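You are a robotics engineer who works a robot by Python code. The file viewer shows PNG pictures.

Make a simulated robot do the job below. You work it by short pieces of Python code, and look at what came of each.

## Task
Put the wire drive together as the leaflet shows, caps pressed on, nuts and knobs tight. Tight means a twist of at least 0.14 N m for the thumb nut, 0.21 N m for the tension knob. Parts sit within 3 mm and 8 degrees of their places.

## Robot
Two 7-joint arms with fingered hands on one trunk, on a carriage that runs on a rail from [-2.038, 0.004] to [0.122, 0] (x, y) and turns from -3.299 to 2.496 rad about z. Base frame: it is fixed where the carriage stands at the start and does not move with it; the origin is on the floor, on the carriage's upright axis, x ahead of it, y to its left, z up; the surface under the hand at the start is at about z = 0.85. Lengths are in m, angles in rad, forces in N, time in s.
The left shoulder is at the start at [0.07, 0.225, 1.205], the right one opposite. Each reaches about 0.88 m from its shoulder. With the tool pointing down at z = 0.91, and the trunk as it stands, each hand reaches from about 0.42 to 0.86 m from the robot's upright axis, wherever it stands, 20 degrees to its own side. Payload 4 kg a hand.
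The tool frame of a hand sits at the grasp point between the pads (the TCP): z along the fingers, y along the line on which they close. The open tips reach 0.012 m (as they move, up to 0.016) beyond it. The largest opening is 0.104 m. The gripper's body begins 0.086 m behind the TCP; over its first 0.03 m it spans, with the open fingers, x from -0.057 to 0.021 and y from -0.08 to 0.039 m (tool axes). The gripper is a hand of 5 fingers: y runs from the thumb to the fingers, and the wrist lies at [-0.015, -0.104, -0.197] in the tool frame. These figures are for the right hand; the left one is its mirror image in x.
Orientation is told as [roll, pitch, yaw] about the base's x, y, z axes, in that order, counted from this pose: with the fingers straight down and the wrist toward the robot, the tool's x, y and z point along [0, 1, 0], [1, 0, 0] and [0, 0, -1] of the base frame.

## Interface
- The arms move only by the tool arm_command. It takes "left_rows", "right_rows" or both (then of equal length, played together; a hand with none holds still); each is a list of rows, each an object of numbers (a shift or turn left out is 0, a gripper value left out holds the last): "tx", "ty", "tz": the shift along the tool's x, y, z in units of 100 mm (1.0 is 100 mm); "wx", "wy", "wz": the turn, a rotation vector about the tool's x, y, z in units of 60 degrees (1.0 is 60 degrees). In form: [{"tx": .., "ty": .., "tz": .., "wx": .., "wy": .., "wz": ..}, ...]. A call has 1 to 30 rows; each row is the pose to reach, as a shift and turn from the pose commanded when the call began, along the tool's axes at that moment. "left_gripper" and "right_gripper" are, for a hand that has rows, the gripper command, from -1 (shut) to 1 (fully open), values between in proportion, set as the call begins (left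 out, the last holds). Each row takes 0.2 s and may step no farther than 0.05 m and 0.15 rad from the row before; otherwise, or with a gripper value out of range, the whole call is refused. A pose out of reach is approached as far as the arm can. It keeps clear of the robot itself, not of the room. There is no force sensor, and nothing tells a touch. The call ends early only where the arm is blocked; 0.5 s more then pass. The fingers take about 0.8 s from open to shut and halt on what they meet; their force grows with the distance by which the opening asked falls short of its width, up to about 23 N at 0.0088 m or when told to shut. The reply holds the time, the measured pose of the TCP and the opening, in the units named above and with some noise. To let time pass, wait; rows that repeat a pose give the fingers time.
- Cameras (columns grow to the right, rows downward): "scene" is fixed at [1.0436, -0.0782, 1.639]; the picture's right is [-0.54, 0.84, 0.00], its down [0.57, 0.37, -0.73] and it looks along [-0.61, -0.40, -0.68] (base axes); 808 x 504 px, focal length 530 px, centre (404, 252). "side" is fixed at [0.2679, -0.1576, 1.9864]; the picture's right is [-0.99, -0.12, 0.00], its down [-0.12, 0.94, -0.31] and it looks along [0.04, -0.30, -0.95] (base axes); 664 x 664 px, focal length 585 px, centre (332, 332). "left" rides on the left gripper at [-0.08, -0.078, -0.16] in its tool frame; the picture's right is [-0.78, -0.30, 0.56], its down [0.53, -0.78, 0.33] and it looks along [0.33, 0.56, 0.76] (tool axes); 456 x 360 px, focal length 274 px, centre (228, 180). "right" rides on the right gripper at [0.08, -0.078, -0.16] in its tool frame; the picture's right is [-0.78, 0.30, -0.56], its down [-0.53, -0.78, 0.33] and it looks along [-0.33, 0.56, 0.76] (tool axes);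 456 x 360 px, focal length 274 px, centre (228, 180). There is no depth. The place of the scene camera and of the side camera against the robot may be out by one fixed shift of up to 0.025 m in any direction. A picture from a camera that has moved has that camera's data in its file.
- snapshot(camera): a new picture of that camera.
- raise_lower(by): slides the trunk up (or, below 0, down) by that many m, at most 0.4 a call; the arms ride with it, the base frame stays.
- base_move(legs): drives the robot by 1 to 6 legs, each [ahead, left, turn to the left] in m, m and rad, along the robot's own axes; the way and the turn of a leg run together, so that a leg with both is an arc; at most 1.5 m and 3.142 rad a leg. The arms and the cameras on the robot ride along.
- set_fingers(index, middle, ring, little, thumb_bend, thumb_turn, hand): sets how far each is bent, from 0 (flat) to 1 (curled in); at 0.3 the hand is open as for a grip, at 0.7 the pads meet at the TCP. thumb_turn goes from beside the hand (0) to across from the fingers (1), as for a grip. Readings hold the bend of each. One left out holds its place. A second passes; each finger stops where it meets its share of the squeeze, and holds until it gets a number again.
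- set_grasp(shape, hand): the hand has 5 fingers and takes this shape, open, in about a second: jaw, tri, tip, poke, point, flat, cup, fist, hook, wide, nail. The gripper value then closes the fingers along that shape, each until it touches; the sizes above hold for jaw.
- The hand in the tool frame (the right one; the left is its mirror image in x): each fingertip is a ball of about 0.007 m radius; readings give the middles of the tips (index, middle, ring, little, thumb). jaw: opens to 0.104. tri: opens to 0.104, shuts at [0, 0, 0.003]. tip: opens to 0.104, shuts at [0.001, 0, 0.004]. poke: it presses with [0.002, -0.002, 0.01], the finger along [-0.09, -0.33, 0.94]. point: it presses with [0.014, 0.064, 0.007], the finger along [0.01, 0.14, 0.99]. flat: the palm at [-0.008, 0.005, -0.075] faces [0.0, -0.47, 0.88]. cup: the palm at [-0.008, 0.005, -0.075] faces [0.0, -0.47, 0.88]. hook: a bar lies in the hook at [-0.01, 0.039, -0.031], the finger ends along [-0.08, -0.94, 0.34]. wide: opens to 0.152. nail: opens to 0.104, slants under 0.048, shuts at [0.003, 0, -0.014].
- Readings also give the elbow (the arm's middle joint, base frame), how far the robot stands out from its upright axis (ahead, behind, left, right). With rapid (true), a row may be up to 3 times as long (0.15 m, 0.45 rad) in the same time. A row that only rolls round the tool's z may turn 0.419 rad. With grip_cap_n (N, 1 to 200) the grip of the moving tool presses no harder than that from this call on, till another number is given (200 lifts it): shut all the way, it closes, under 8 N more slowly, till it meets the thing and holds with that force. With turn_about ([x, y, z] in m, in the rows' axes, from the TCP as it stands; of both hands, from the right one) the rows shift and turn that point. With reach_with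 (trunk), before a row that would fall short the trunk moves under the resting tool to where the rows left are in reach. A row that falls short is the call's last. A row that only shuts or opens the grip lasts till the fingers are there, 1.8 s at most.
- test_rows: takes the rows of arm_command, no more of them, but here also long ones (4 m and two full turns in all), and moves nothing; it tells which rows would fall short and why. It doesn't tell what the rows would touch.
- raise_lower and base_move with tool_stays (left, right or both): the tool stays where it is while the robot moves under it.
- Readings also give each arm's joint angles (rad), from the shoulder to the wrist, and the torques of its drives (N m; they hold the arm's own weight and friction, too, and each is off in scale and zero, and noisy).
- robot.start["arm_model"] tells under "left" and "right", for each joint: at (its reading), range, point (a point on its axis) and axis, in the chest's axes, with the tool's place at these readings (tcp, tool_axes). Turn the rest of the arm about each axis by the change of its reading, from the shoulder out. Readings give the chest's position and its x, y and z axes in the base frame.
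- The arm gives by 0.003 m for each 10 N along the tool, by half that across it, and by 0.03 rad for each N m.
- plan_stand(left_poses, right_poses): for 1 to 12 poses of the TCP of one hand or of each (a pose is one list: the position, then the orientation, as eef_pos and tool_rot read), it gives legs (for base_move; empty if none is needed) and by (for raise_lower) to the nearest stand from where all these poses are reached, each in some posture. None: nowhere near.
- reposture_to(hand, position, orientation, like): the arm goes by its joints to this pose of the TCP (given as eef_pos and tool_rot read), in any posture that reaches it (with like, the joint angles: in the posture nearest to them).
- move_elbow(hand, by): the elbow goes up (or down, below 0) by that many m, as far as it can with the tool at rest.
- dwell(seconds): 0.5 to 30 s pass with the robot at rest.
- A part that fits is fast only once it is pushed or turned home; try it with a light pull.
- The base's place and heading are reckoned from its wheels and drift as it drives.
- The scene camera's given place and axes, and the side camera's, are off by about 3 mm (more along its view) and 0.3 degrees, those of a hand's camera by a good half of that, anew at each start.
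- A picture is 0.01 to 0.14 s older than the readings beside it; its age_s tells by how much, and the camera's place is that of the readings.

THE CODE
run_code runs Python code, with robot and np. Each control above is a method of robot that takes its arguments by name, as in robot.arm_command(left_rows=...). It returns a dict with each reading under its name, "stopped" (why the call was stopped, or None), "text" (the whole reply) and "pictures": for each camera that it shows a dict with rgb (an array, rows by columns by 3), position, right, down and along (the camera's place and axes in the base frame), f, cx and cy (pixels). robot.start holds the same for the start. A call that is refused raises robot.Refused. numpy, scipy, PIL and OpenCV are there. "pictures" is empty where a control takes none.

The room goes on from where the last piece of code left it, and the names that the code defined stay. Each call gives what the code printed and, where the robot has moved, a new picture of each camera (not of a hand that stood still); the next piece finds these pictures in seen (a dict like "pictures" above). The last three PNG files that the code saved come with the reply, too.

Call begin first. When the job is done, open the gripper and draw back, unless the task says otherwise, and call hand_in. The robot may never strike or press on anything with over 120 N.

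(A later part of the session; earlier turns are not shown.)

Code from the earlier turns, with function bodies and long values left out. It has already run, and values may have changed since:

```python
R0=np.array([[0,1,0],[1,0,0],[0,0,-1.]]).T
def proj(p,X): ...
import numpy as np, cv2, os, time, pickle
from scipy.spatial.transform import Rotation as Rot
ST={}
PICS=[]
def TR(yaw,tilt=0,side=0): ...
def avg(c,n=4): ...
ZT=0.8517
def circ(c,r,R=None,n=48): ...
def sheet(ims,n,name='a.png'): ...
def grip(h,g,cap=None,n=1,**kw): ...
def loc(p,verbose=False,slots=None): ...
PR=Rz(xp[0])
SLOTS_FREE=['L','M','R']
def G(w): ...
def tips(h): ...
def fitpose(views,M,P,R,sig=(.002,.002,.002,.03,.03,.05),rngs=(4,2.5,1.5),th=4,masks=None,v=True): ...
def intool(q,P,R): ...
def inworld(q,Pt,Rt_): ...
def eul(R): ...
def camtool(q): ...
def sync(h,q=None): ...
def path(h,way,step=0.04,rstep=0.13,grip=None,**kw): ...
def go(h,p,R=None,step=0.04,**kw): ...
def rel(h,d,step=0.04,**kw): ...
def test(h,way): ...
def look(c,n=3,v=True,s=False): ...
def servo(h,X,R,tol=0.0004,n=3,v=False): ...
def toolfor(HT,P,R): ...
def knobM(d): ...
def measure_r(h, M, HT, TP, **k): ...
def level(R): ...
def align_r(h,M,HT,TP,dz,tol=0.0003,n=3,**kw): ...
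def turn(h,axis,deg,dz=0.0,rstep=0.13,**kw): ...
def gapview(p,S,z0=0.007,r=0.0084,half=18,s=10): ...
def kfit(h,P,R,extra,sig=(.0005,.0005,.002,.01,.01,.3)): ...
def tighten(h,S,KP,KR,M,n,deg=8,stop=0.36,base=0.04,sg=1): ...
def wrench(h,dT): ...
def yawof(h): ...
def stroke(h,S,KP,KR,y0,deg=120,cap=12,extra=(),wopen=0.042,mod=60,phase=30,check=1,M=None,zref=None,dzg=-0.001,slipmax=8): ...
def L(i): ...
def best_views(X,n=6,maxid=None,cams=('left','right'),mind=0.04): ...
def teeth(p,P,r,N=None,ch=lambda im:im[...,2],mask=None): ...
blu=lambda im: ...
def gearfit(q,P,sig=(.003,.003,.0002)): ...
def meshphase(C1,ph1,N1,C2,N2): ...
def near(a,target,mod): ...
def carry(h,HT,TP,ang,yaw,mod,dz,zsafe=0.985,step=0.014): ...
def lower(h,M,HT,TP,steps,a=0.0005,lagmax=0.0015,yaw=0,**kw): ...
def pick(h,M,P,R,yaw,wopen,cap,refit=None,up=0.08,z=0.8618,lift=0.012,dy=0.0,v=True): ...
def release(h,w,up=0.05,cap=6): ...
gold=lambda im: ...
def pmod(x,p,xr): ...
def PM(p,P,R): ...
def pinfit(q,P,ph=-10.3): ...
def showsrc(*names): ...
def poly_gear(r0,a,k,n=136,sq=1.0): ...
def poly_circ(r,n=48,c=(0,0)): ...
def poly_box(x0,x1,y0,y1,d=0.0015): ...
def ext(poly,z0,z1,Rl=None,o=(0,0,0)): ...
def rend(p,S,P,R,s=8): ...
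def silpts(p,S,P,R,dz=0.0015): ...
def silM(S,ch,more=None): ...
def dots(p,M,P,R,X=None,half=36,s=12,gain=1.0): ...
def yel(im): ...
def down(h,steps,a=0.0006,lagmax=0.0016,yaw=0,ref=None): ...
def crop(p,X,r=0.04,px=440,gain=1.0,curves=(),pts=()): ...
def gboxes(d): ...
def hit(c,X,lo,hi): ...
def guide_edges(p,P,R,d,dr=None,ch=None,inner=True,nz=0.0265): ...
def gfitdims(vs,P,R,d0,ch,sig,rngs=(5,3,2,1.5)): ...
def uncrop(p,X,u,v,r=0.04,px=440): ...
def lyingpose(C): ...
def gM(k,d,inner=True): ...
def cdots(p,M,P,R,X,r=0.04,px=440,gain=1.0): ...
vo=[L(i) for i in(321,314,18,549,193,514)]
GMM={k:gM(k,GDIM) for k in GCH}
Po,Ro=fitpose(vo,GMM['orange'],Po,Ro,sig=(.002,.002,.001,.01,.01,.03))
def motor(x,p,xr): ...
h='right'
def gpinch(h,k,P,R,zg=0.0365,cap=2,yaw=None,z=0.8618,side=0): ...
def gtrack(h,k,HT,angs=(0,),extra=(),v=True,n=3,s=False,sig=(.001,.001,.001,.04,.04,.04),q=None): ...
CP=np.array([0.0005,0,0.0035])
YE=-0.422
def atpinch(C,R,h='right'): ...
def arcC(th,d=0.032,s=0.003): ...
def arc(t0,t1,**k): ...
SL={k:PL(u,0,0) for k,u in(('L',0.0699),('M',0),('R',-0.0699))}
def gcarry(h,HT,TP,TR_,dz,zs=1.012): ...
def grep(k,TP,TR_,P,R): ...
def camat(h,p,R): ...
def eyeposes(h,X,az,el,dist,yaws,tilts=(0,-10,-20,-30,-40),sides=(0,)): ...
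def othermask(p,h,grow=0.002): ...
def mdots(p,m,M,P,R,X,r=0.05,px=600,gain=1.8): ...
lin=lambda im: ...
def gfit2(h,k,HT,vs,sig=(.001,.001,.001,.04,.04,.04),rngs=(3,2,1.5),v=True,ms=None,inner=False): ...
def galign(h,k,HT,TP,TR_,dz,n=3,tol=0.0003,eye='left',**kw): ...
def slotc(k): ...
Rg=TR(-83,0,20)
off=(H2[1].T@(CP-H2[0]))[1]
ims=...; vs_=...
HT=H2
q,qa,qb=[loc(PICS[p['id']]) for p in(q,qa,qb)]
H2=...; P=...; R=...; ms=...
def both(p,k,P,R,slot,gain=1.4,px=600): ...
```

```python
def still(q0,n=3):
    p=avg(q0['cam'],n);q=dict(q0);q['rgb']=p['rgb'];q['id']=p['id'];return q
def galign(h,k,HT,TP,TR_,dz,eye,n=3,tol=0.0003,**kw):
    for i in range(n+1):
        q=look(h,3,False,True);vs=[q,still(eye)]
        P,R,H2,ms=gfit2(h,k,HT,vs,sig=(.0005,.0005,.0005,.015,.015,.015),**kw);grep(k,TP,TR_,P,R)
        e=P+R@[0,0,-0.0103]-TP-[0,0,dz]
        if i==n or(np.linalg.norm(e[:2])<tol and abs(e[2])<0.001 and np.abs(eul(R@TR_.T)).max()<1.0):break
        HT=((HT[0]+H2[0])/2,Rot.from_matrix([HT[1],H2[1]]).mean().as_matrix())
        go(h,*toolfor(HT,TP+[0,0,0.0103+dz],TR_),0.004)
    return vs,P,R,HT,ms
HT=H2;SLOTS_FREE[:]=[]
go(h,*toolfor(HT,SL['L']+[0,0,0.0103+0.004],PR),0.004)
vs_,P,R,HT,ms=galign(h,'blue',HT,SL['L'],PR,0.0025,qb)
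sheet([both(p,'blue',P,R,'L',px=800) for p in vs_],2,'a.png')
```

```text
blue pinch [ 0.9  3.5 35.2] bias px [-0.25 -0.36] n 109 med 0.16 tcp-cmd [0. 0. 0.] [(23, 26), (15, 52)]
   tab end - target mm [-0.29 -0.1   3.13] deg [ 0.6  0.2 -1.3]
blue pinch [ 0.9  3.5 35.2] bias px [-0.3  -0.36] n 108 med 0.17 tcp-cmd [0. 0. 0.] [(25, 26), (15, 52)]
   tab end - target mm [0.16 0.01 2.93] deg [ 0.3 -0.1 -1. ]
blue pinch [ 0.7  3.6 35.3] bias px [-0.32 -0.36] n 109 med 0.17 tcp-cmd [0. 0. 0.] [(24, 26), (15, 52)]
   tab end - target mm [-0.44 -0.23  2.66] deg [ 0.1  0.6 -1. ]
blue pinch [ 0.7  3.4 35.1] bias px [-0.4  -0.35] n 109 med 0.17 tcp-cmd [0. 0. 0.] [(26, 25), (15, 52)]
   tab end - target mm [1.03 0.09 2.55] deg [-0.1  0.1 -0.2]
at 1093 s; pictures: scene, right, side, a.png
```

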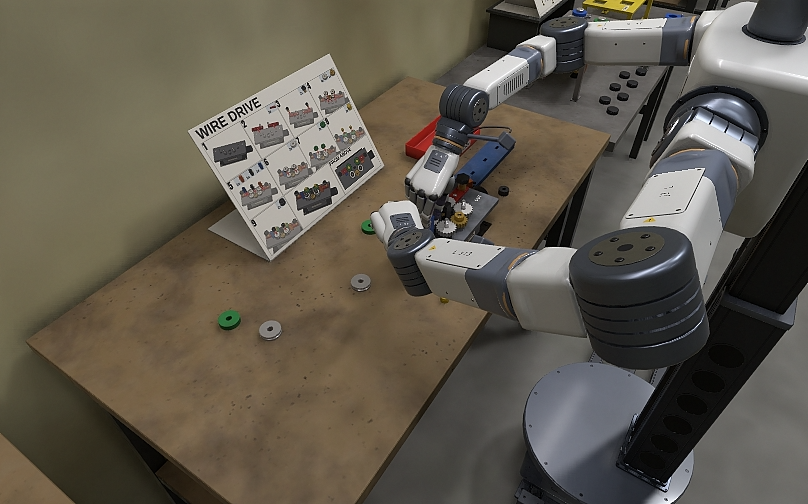

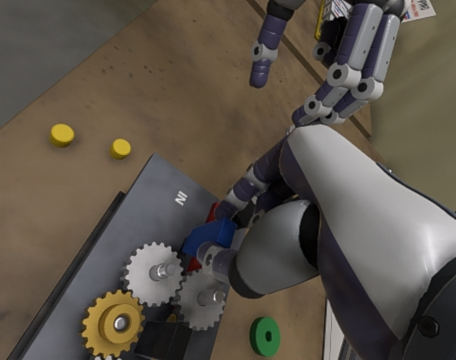

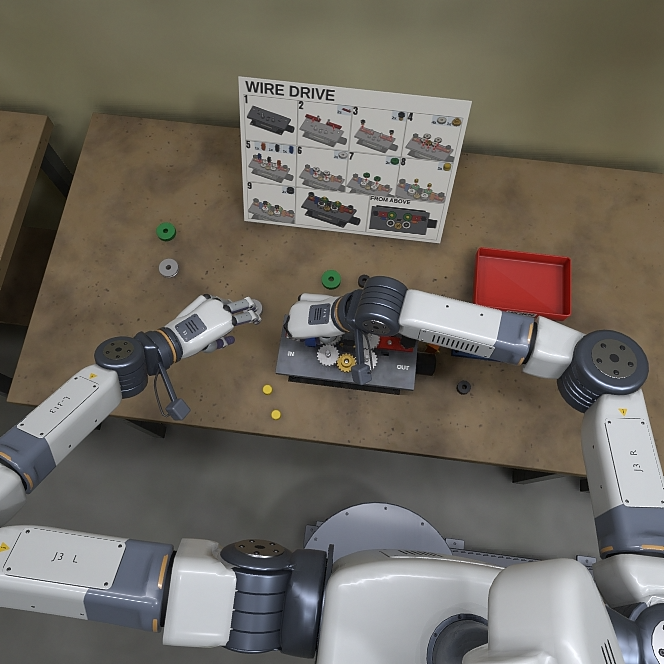

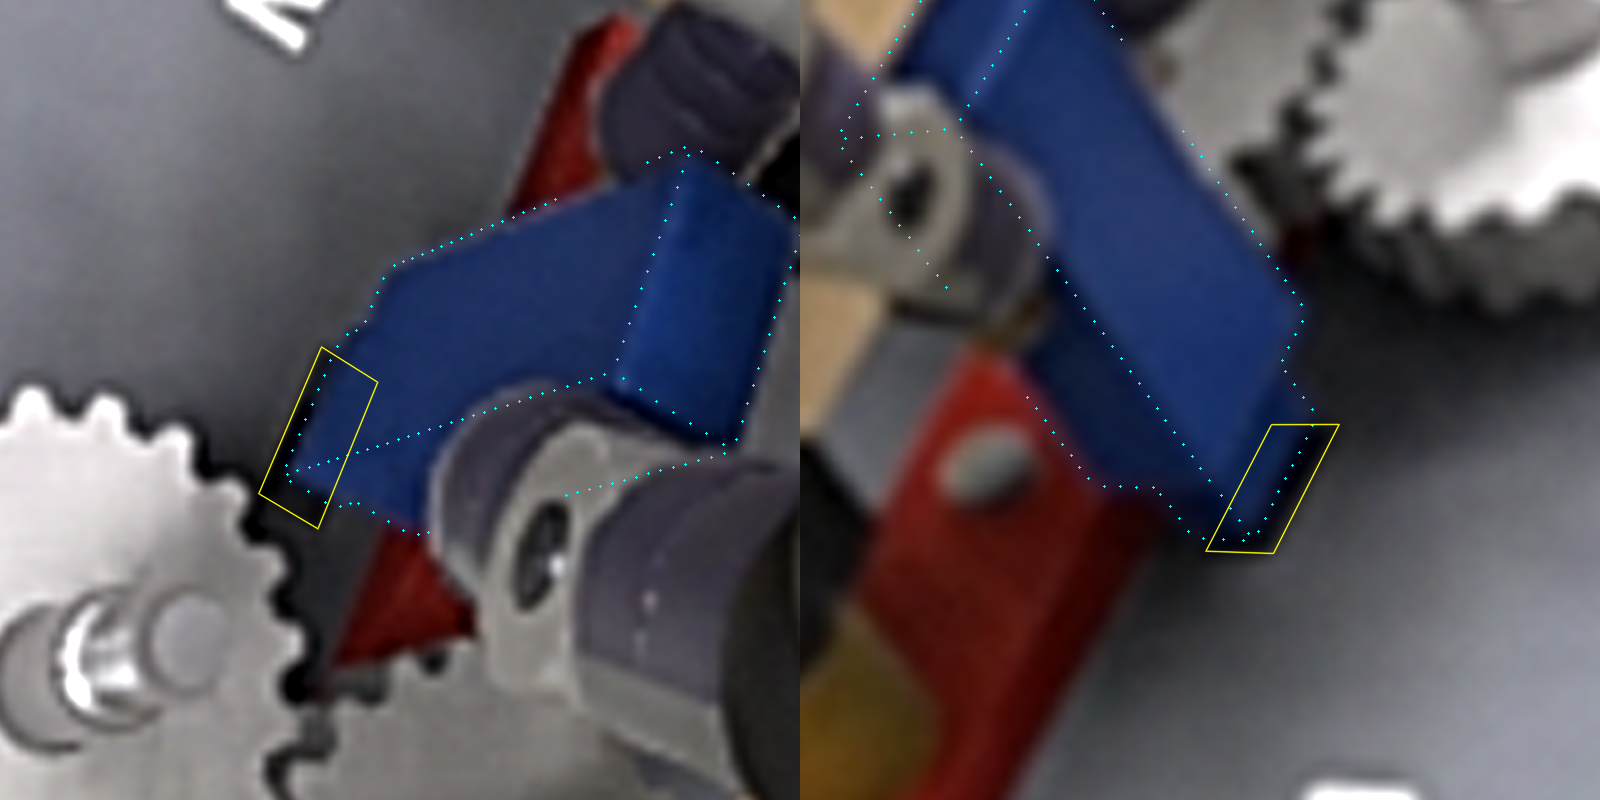

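```python
rel(h,[-0.0007,0,-0.0005])
ql=down(h,[0.0015,0.0015,0.002],a=0.0007,lagmax=0.0011,ref=(HT,SL['L']))
qs=still(qb)
P,R,H2,ms=gfit2(h,'blue',HT,[ql,qs],sig=(.001,.001,.001,.04,.03,.03));grep('blue',SL['L'],PR,P,R)
sheet([both(p,'blue',P,R,'L',px=800) for p in(ql,qs)],2,'a.png')
```

```text
tcp-cmd [-0.2  0.4 -0.2] part-target [ 0.2  0.3 10.6] (25, 25) 0.0197
tcp-cmd [0.7 0.3 0.1] part-target [1.1 0.2 9.5] (24, 25) 0.0197
tcp-cmd [ 1.1 -0.1 -0.7] part-target [ 1.5 -0.2  6.6] (25, 24) 0.0197
blue pinch [ 1.2  3.4 35.6] bias px [-0.2  -0.16] n 93 med 0.16 tcp-cmd [ 1.1 -0.1 -0.7] [(25, 24), (15, 52)]
   tab end - target mm [ 0.41 -0.98 -3.96] deg [-1.2  0.8  0.6]
at 1097 s; pictures: scene, right, side, a.png
```

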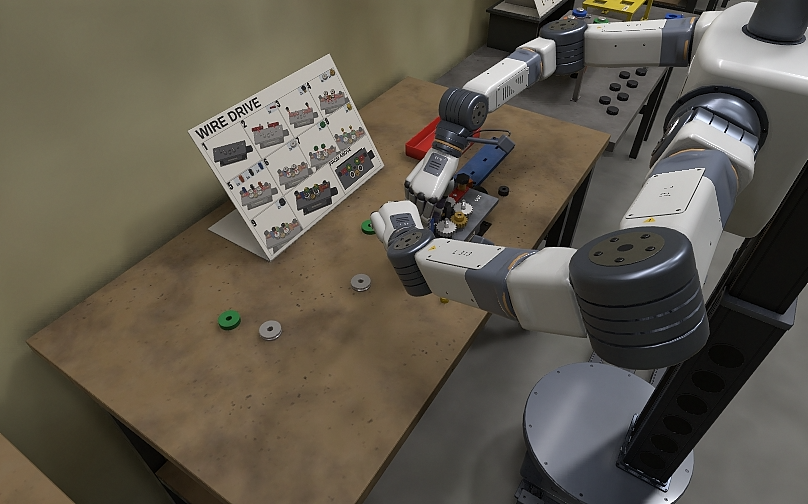

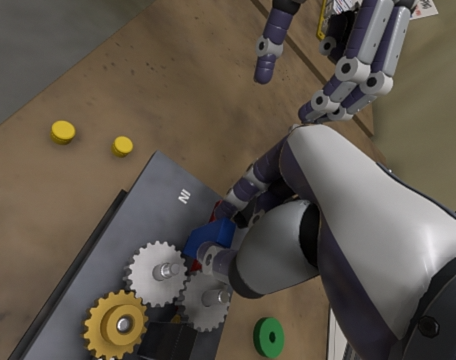

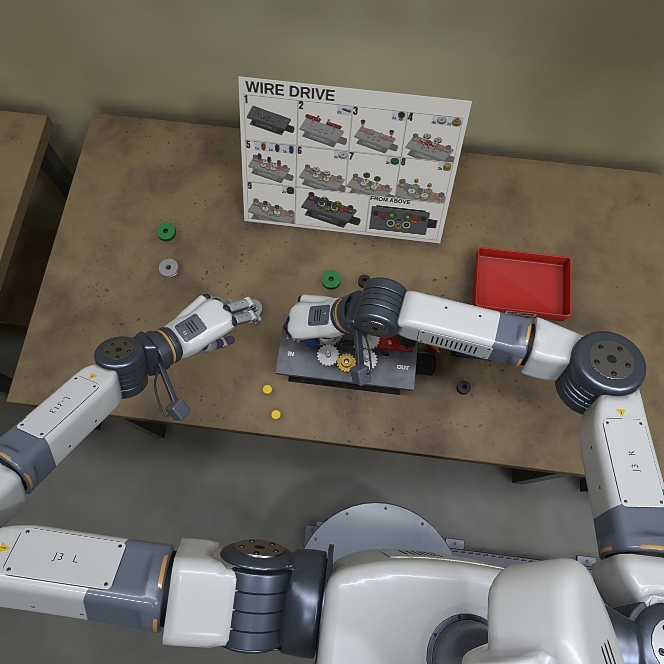

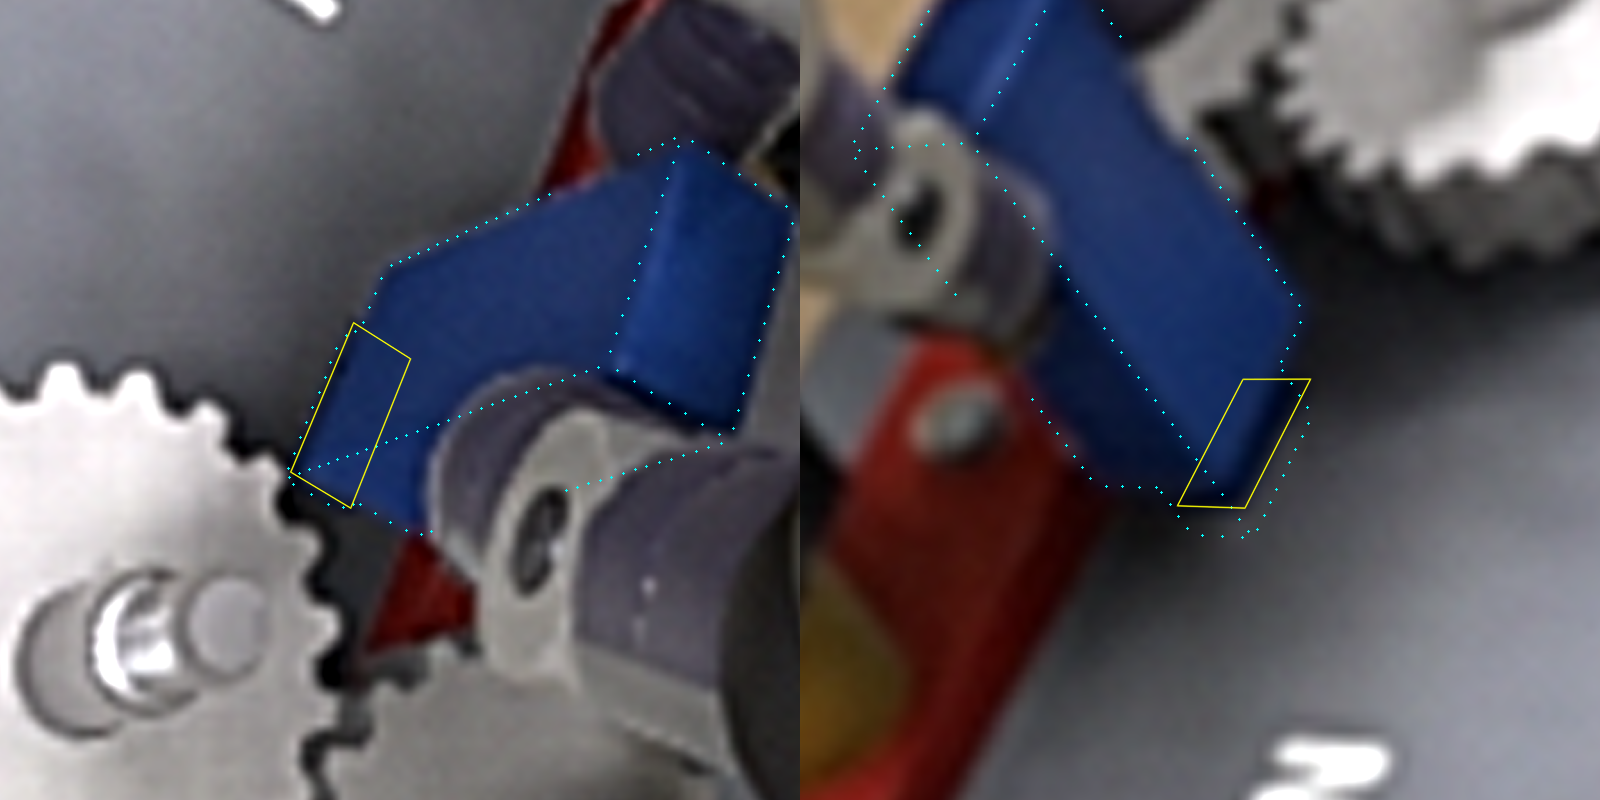

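```python
rel(h,[-0.0008,0,0])
ql=down(h,[0.0025,0.0025,0.002,-0.001,-0.001,-0.001],a=0.0005,lagmax=0.0014,ref=(HT,SL['L']))
z=(inworld(ql,*HT)[0]-SL['L'])[2]
if z<0.0012:
    release(h,0.031,0.07,cap=5)
    go(h,(0.20,-0.48,1.03),TR(-10));SLOTS_FREE[:]=['R']
    q=look(h,3,True,True);qs=still(qb)
    ims=[]
    for k,s in(('blue','L'),('black','M')):
        P,R=fitpose([q,qs],GMM[k],SL[s],PR,sig=(.001,.001,.001,.03,.03,.03),rngs=(2,1.5));print(k,np.round((P+R@[0,0,0.0432]-SL[s])*1e3,1),eul(R))
        ims+=[cdots(p,GMM[k],SL[s],PR,SL[s]+[0,0,0.02],0.04,440,1.5) for p in(q,qs)]
    sheet(ims,4,'a.png')
```

```text
tcp-cmd [0.4 0.5 0. ] part-target [-0.   0.4  4.8] (26, 23) 0.0197
tcp-cmd [ 0.9  0.1 -0.8] part-target [0.5 0.  1.5] (26, 23) 0.0197
tcp-cmd [0.5 0.1 0. ] part-target [0.  0.  0.4] (26, 23) 0.0197
tcp-cmd [0.3 1.2 0.6] part-target [-0.1  1.1 -0.1] (25, 23) 0.0197
tcp-cmd [0.4 1.1 0.9] part-target [ 0.   1.  -0.8] (29, 23) 0.0198
tcp-cmd [-0.5  0.5 -0.1] part-target [-0.9  0.5 -2.8] (26, 23) 0.0194
look right (49, 81) TCP [ 200.8 -478.8 1028.8] -cmd mm [ 0.8  1.2 -1.2] mrad [-2.1 -4.3 -2.8] w 0.0338
 fit n 221 med px 0.20 d mm [-0.34 -0.49  0.05] deg [-0.8  0.2  0.7] sd [0.09 0.06 0.07] [0.1 0.2 0.2]
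blue [-0.2  0.1 43.2] [-0.8  0.2  0.6]
 fit n 198 med px 0.24 d mm [ 0.44 -0.42 -0.07] deg [-0.6  0.1 -0.8] sd [0.1  0.06 0.07] [0.1 0.2 0.3]
black [ 0.5  0.  43.1] [-0.6  0.1 -0.9]
at 1108 s; pictures: scene, right, side, a.png
```

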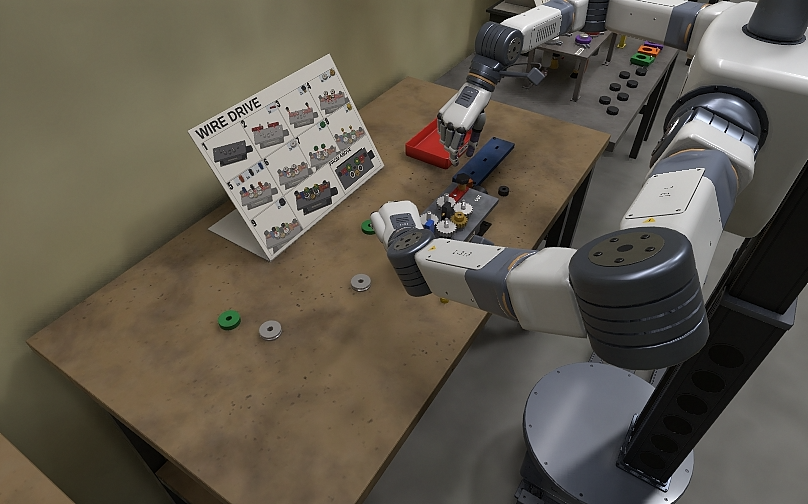

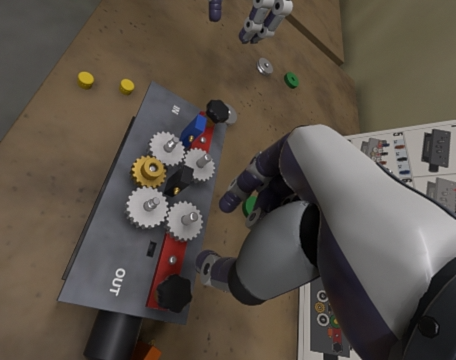

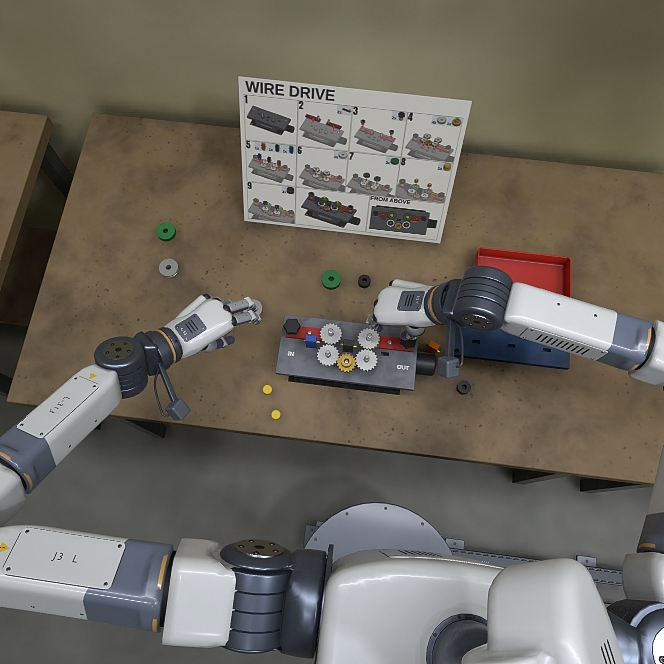

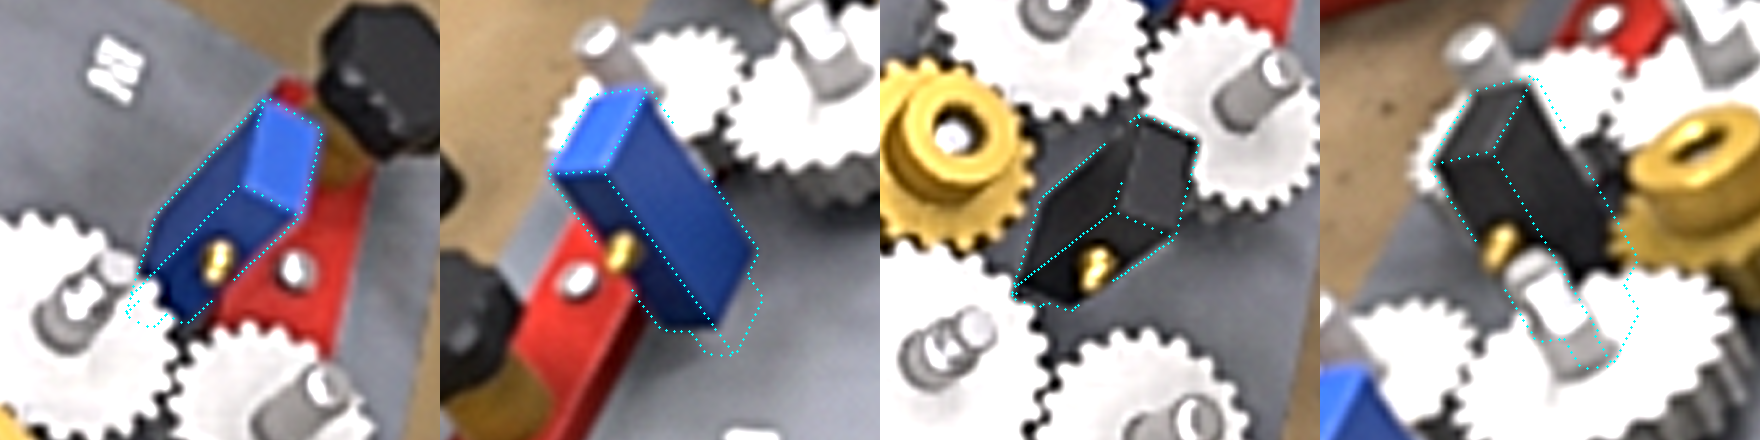

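```python
go('left',(0.36,-0.43,1.03),TR(-135,-25))
Rg=TR(-114.6);Cg=Po+Ro@[0,0,0.0387]+Rg@[0,0.0007,0]
print(test(h,[(atpinch(Cg+[0,0,0.1],Rg),Rg),(atpinch(Cg,Rg),Rg)]))
go(h,atpinch(Cg+[0,0,0.12],Rg),Rg,grip=G(0.0195));go(h,atpinch(Cg+[0,0,0.022],Rg),Rg,0.012)
q=look(h,3,True,True);print([tips(h)[i] for i in(0,4)])
Po2,Ro2=fitpose([q]+vo,GMM['orange'],Po,Ro,sig=(.002,.002,.001,.01,.01,.03))
Po3,Ro3=fitpose([q],GMM['orange'],Po,Ro,sig=(.002,.002,.0001,.001,.001,.03))
sheet([cdots(q,GMM['orange'],Po,Ro,Po+[0,0,0.04],0.05,800,1.3)],1,'a.png')
```

```text
every row is in reach
right fingertips at the last pose, as now bent (base frame): [[0.098, -0.521, 0.902], [0.102, -0.494, 0.953], [0.087, -0.484, 0.96], [0.078, -0.479, 0.967], [0.116, -0.48, 0.902]]
look right (31, 45) TCP [ 106.3 -500.8  926.8] -cmd mm [-2.7  1.5  0.1] mrad [-1.6  7.5  4.1] w 0.019
[[0.6, 16.8, 3.5], [-0.6, -18.4, 3.7]]
 fit n 817 med px 0.23 d mm [ 0.07 -0.03  0.07] deg [-0.1 -0.1  0.2] sd [0.03 0.03 0.05] [0.1 0.1 0.1]
 fit n 71 med px 0.25 d mm [-0.19  0.1  -0.03] deg [-0.  -0.   0.8] sd [0.09 0.06 0.1 ] [0.1 0.1 0.4]
at 1115 s; pictures: scene, right, left, side, a.png
```

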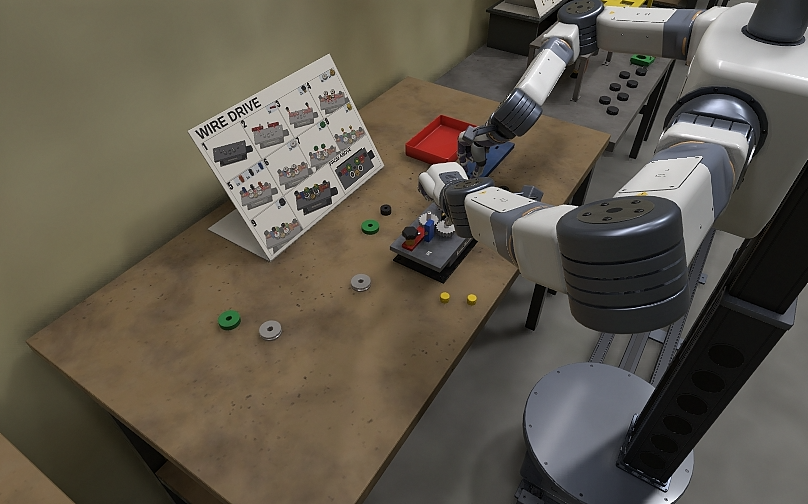

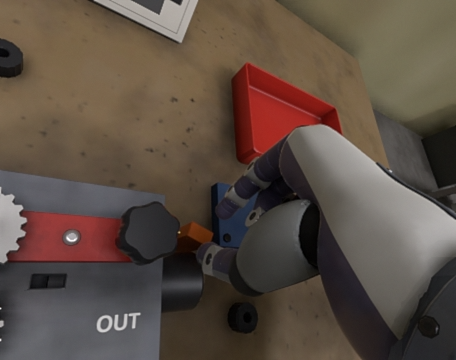

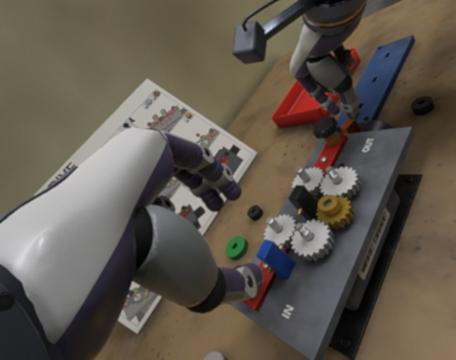

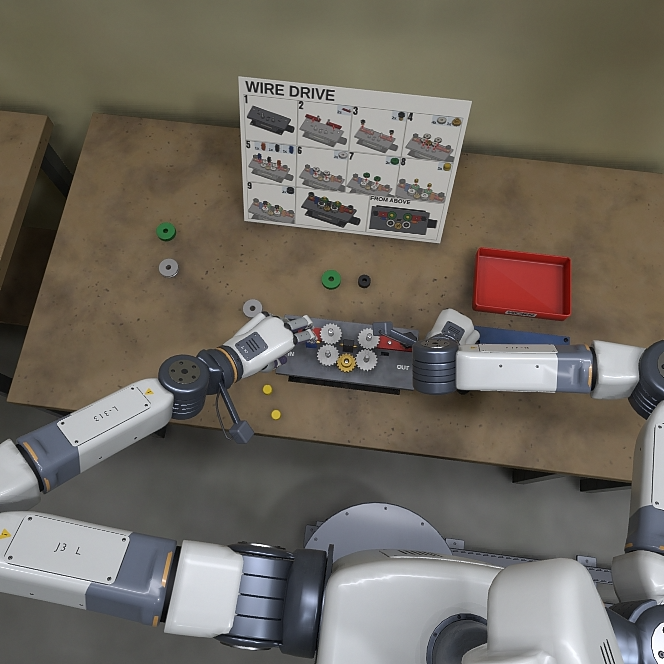

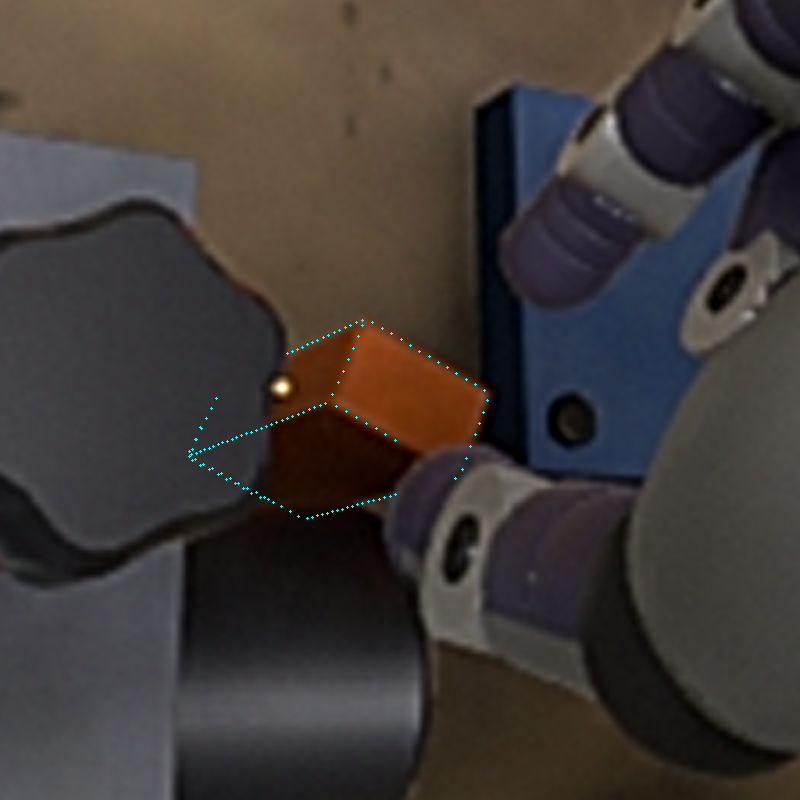

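```python
grip(h,G(0.016),n=3);print([tips(h)[i] for i in(0,4)],ST[h+'_gripper_width'])
Cg=Po+Ro@[0,0,0.0387]+Rg@[0,0.0008,0]
q=servo(h,atpinch(Cg+[0,0,0.013],Rg),Rg,tol=0.0005,n=3)
def ballc(p,X,r=0.007):
    v=X-p['position'];v/=np.linalg.norm(v);a=np.cross(v,[0,0,1.]);a/=np.linalg.norm(a);return circ(X,r,np.stack([a,np.cross(v,a),v],1))
pt,Rt=camtool(q);T=np.array(ST[h+'_fingertips']);print([tips(h)[i] for i in(0,4)])
sheet([crop(q,pt,0.035,800,1.5,curves=[ballc(q,pt+Rt@T[0]),ballc(q,pt+Rt@T[4])])],1,'a.png')
```

```text
[[0.9, 15.6, 4.3], [1.1, -16.0, 2.4]] 0.0174
servo right left over mm [ 0.22 -0.24  0.44] (32, 47)
[[0.9, 15.6, 4.3], [1.1, -16.0, 2.4]]
at 1117 s; pictures: scene, right, side, a.png
```

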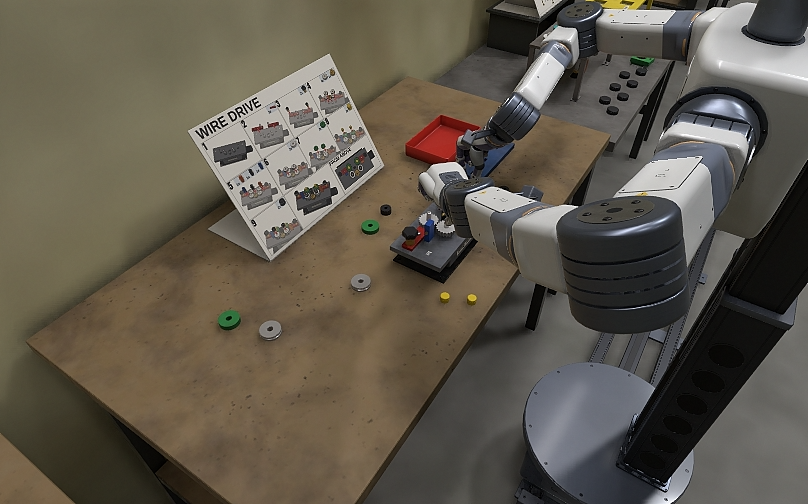

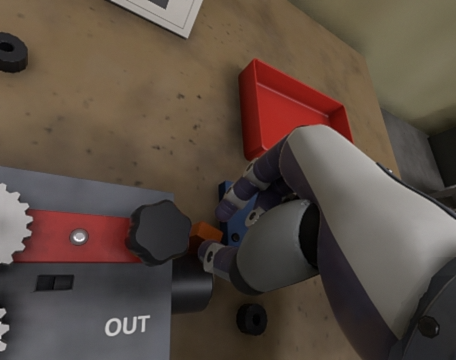

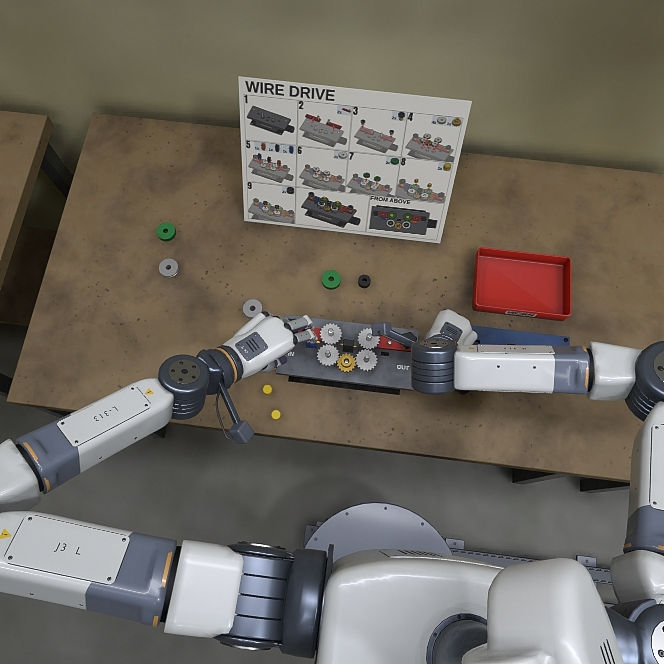

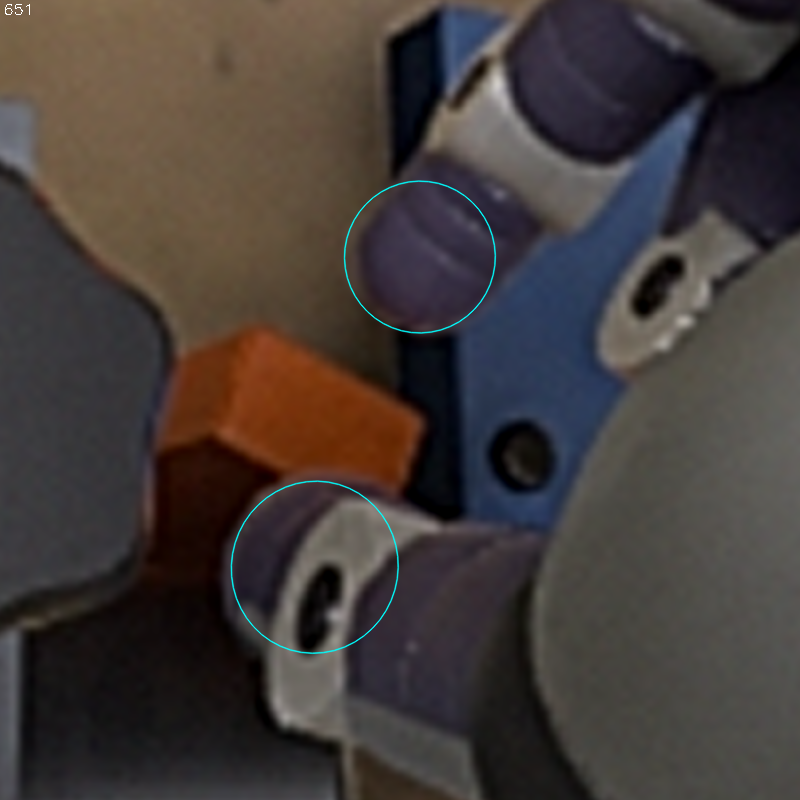

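```python
Cg=Po+Ro@[0,0,0.0385]+Rg@[0,0.0003,0]
go(h,atpinch(Cg+[0,0,0.006],Rg),Rg,0.002);q=look(h,2)
go(h,atpinch(Cg,Rg),Rg,0.002);q=look(h,2)
ims=[cdots(q,GMM['orange'],Po,Ro,Po+[0,0,0.04],0.035,600,1.5)]
grip(h,-1,cap=4,n=4);print([tips(h)[i] for i in(0,4)],ST[h+'_gripper_width'])
q=look(h,3);ims.append(cdots(q,GMM['orange'],Po,Ro,Po+[0,0,0.04],0.035,600,1.5))
HT=intool(q,Po,Ro)
rel(h,[0,0,0.006],0.002);q=look(h,3);ims.append(cdots(q,GMM['orange'],*inworld(q,*HT),Po+[0,0,0.046],0.035,600,1.5))
sheet(ims,3,'a.png')
```

```text
look right (29, 45) TCP [ 110. -503.  911.] -cmd mm [ 0.8 -1.   0.6] mrad [-2.9 -4.6 -3.7] w 0.0174
look right (27, 45) TCP [ 109.8 -503.   904.2] -cmd mm [ 0.6 -1.  -0.2] mrad [-3.7 -3.4 -3.6] w 0.0174
[[0.8, 12.2, 4.2], [0.8, -11.4, 2.7]] 0.0075
look right (26, 44) TCP [ 109.8 -503.2  904.6] -cmd mm [ 0.6 -1.2  0.2] mrad [-4.2 -3.6 -4.4] w 0.0075
look right (28, 44) TCP [ 110.6 -502.8  910.2] -cmd mm [ 1.5 -0.8 -0.2] mrad [-4.5 -4.2 -4.4] w 0.0083
at 1122 s; pictures: scene, right, side, a.png
```

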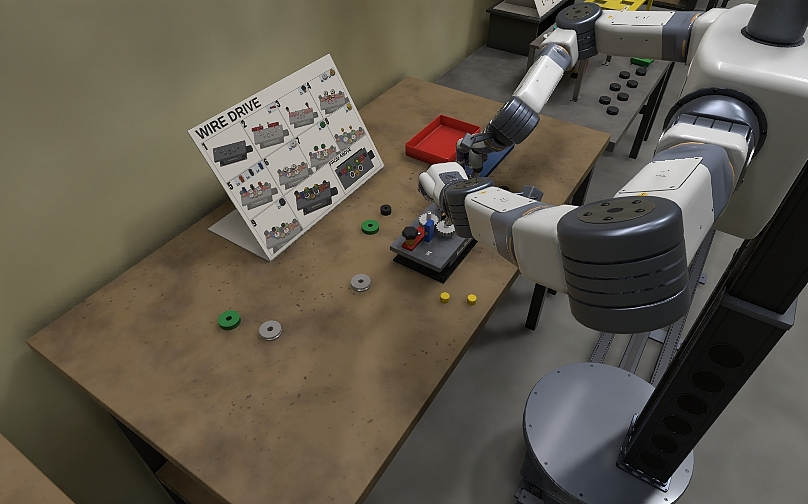

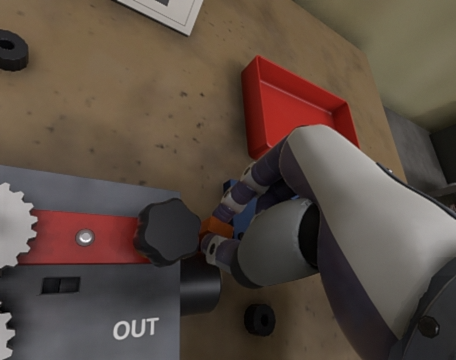

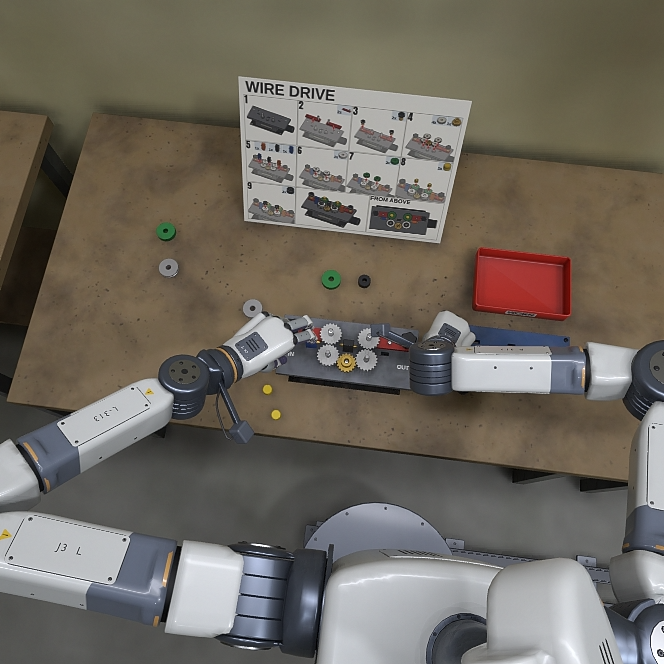

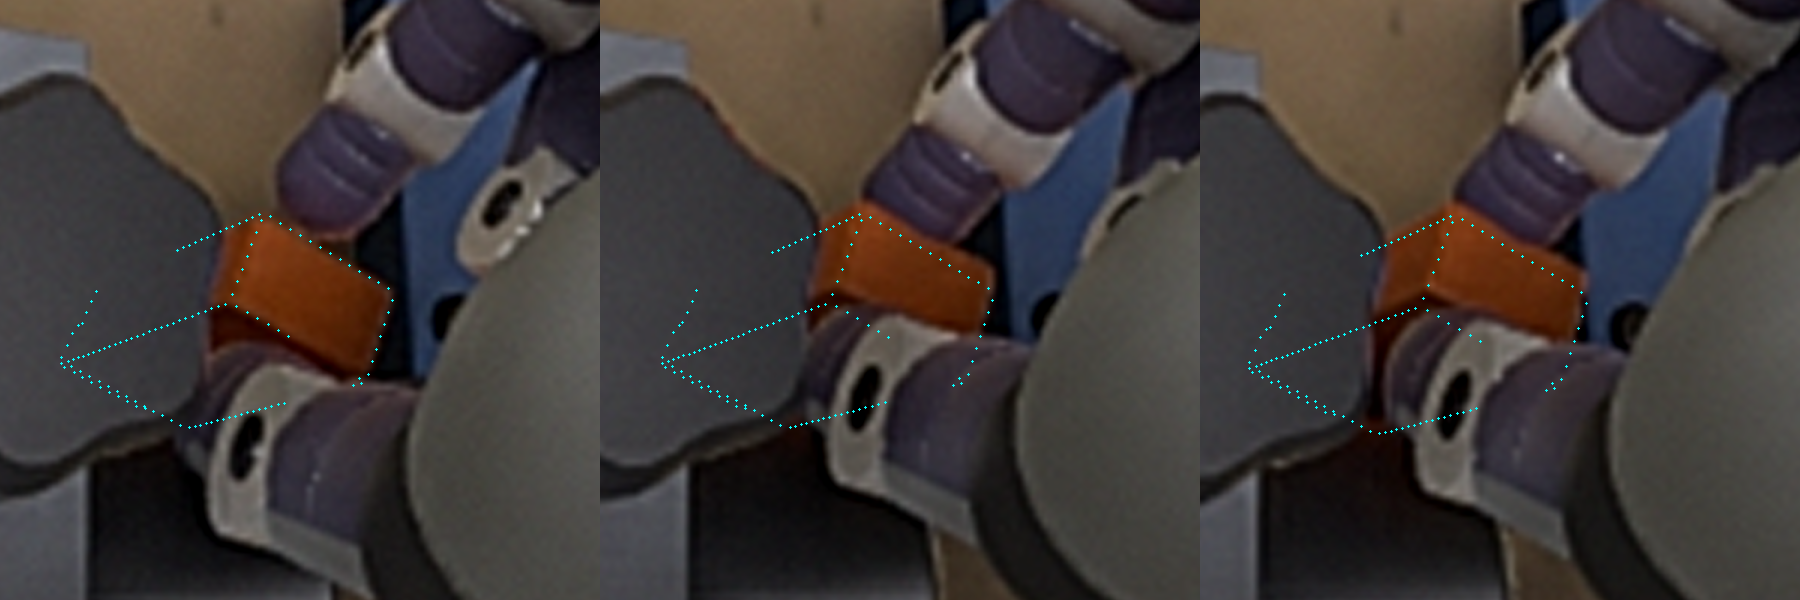

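```python
go('left',(0.39,-0.51,1.02),TR(-168,-24))
rel(h,[-0.002,-0.004,0.006],0.002);rel(h,[0,0,0.03],0.005)
vs_,P,R,HT=gtrack(h,'orange',HT,s=True,sig=(.001,.001,.0005,.05,.05,.06))
print(eul(toolfor(HT,SL['R'],PR)[1]@R0.T))
gcarry(h,HT,SL['R'],PR,0.0103+0.02,zs=1.018)
SLOTS_FREE[:]=['R']
go('left',(0.36,-0.51,1.02),TR(-168,-24));qa=look('left',3,True,True)
o=eyeposes('left',SL['R']+[0,0,0.03],62,33,0.33,range(-180,-60,5))[0];print(o)
go('left',(0.40,-0.45,1.03),TR(-135,-28))
print(test('left',[(o[4],TR(*o[1:4]))]))
q=look(h,3,True,True)
```

```text
orange base [ 107.6 -502.8  904.6] axis [ 0.017 -0.048  0.999] in-tool pitch -2.4 pinch [ 1.8 -2.  38.8] n 1 med 0.05 tcp-cmd [0. 0. 0.] w 0.0
[  2.4  -2.2 -89.7]
look left (25, 52) TCP [ 359.  -508.8 1020.7] -cmd mm [-1.   1.2  0.7] mrad [ 1.4 -0.6  0.4] w 0.0459
(np.float64(9.178839560109274), -120, -30, 0, array([ 0.3271, -0.3934,  1.0225]), array([326.0404, 168.0057]))
left hand would fall short: row 1 (row 1: joint 4 at its end (1 is at the shoulder); short by 0.021 m and 0.052 rad; the last pose is in reach with the trunk moved by 0.05 m; with reach_with the robot looks for a place from which the rows are in reach)
left fingertips at the last pose, as now bent (base frame): [[0.306, -0.413, 1.034], [0.322, -0.422, 1.034], [0.366, -0.376, 1.068], [0.379, -0.379, 1.071], [0.34, -0.371, 1.005]]
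look right (27, 68) TCP [ 202.2 -472.4  985.7] -cmd mm [-0.9  0.2 -0.7] mrad [0.6 4.2 1.6] w 0.0
at 1134 s; pictures: scene, right, left, side
```

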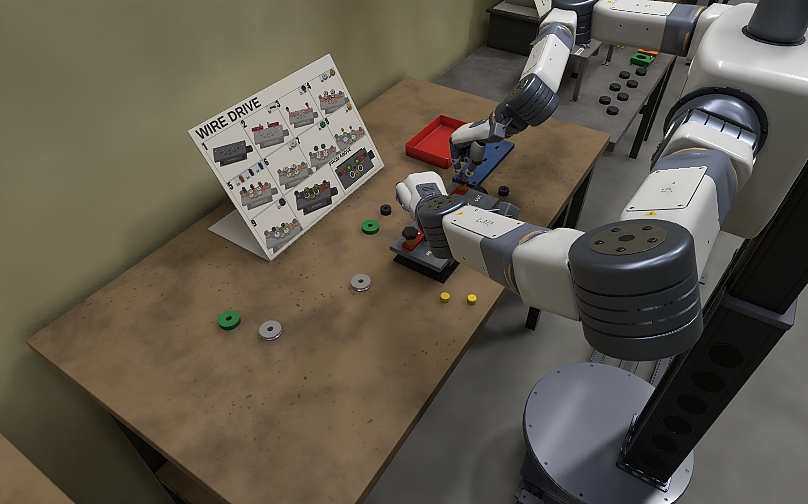

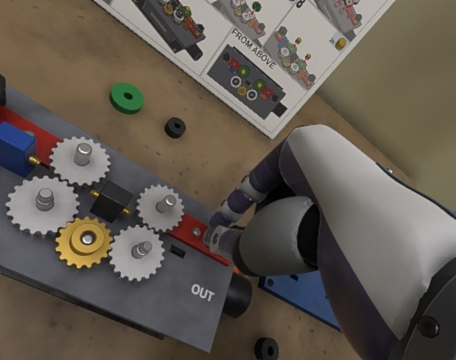

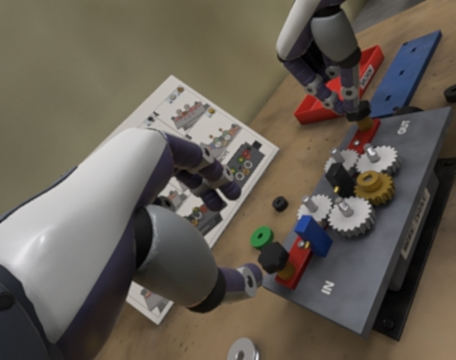

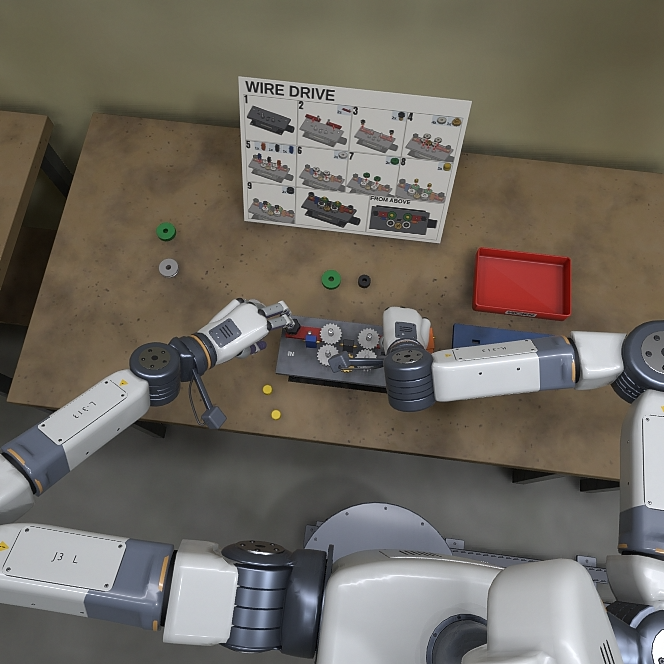

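```python
go(h,(0.20,-0.47,1.02),TR(-90),grip=G(0.03))
go(h,(0.10,-0.54,1.0),TR(-60));qa=look(h,3,True,True)
go(h,(0.09,-0.57,0.98),TR(-10));qb=look(h,3,True,True)
Xo=np.array([0.115,-0.515,ZT+0.006])
sheet([crop(p,Xo,0.06,600,1.3) for p in(qa,qb,L(q['id']-2))],3,'a.png')
```

```text
look right (29, 66) TCP [ 101.7 -539.7 1000. ] -cmd mm [ 1.7  0.3 -0. ] mrad [-1.8  0.6  3.6] w 0.0304
look right (42, 67) TCP [  88.7 -571.5  980. ] -cmd mm [-1.3 -1.5  0. ] mrad [ 2.  -3.3 -1. ] w 0.0304
at 1140 s; pictures: scene, right, side, a.png
```

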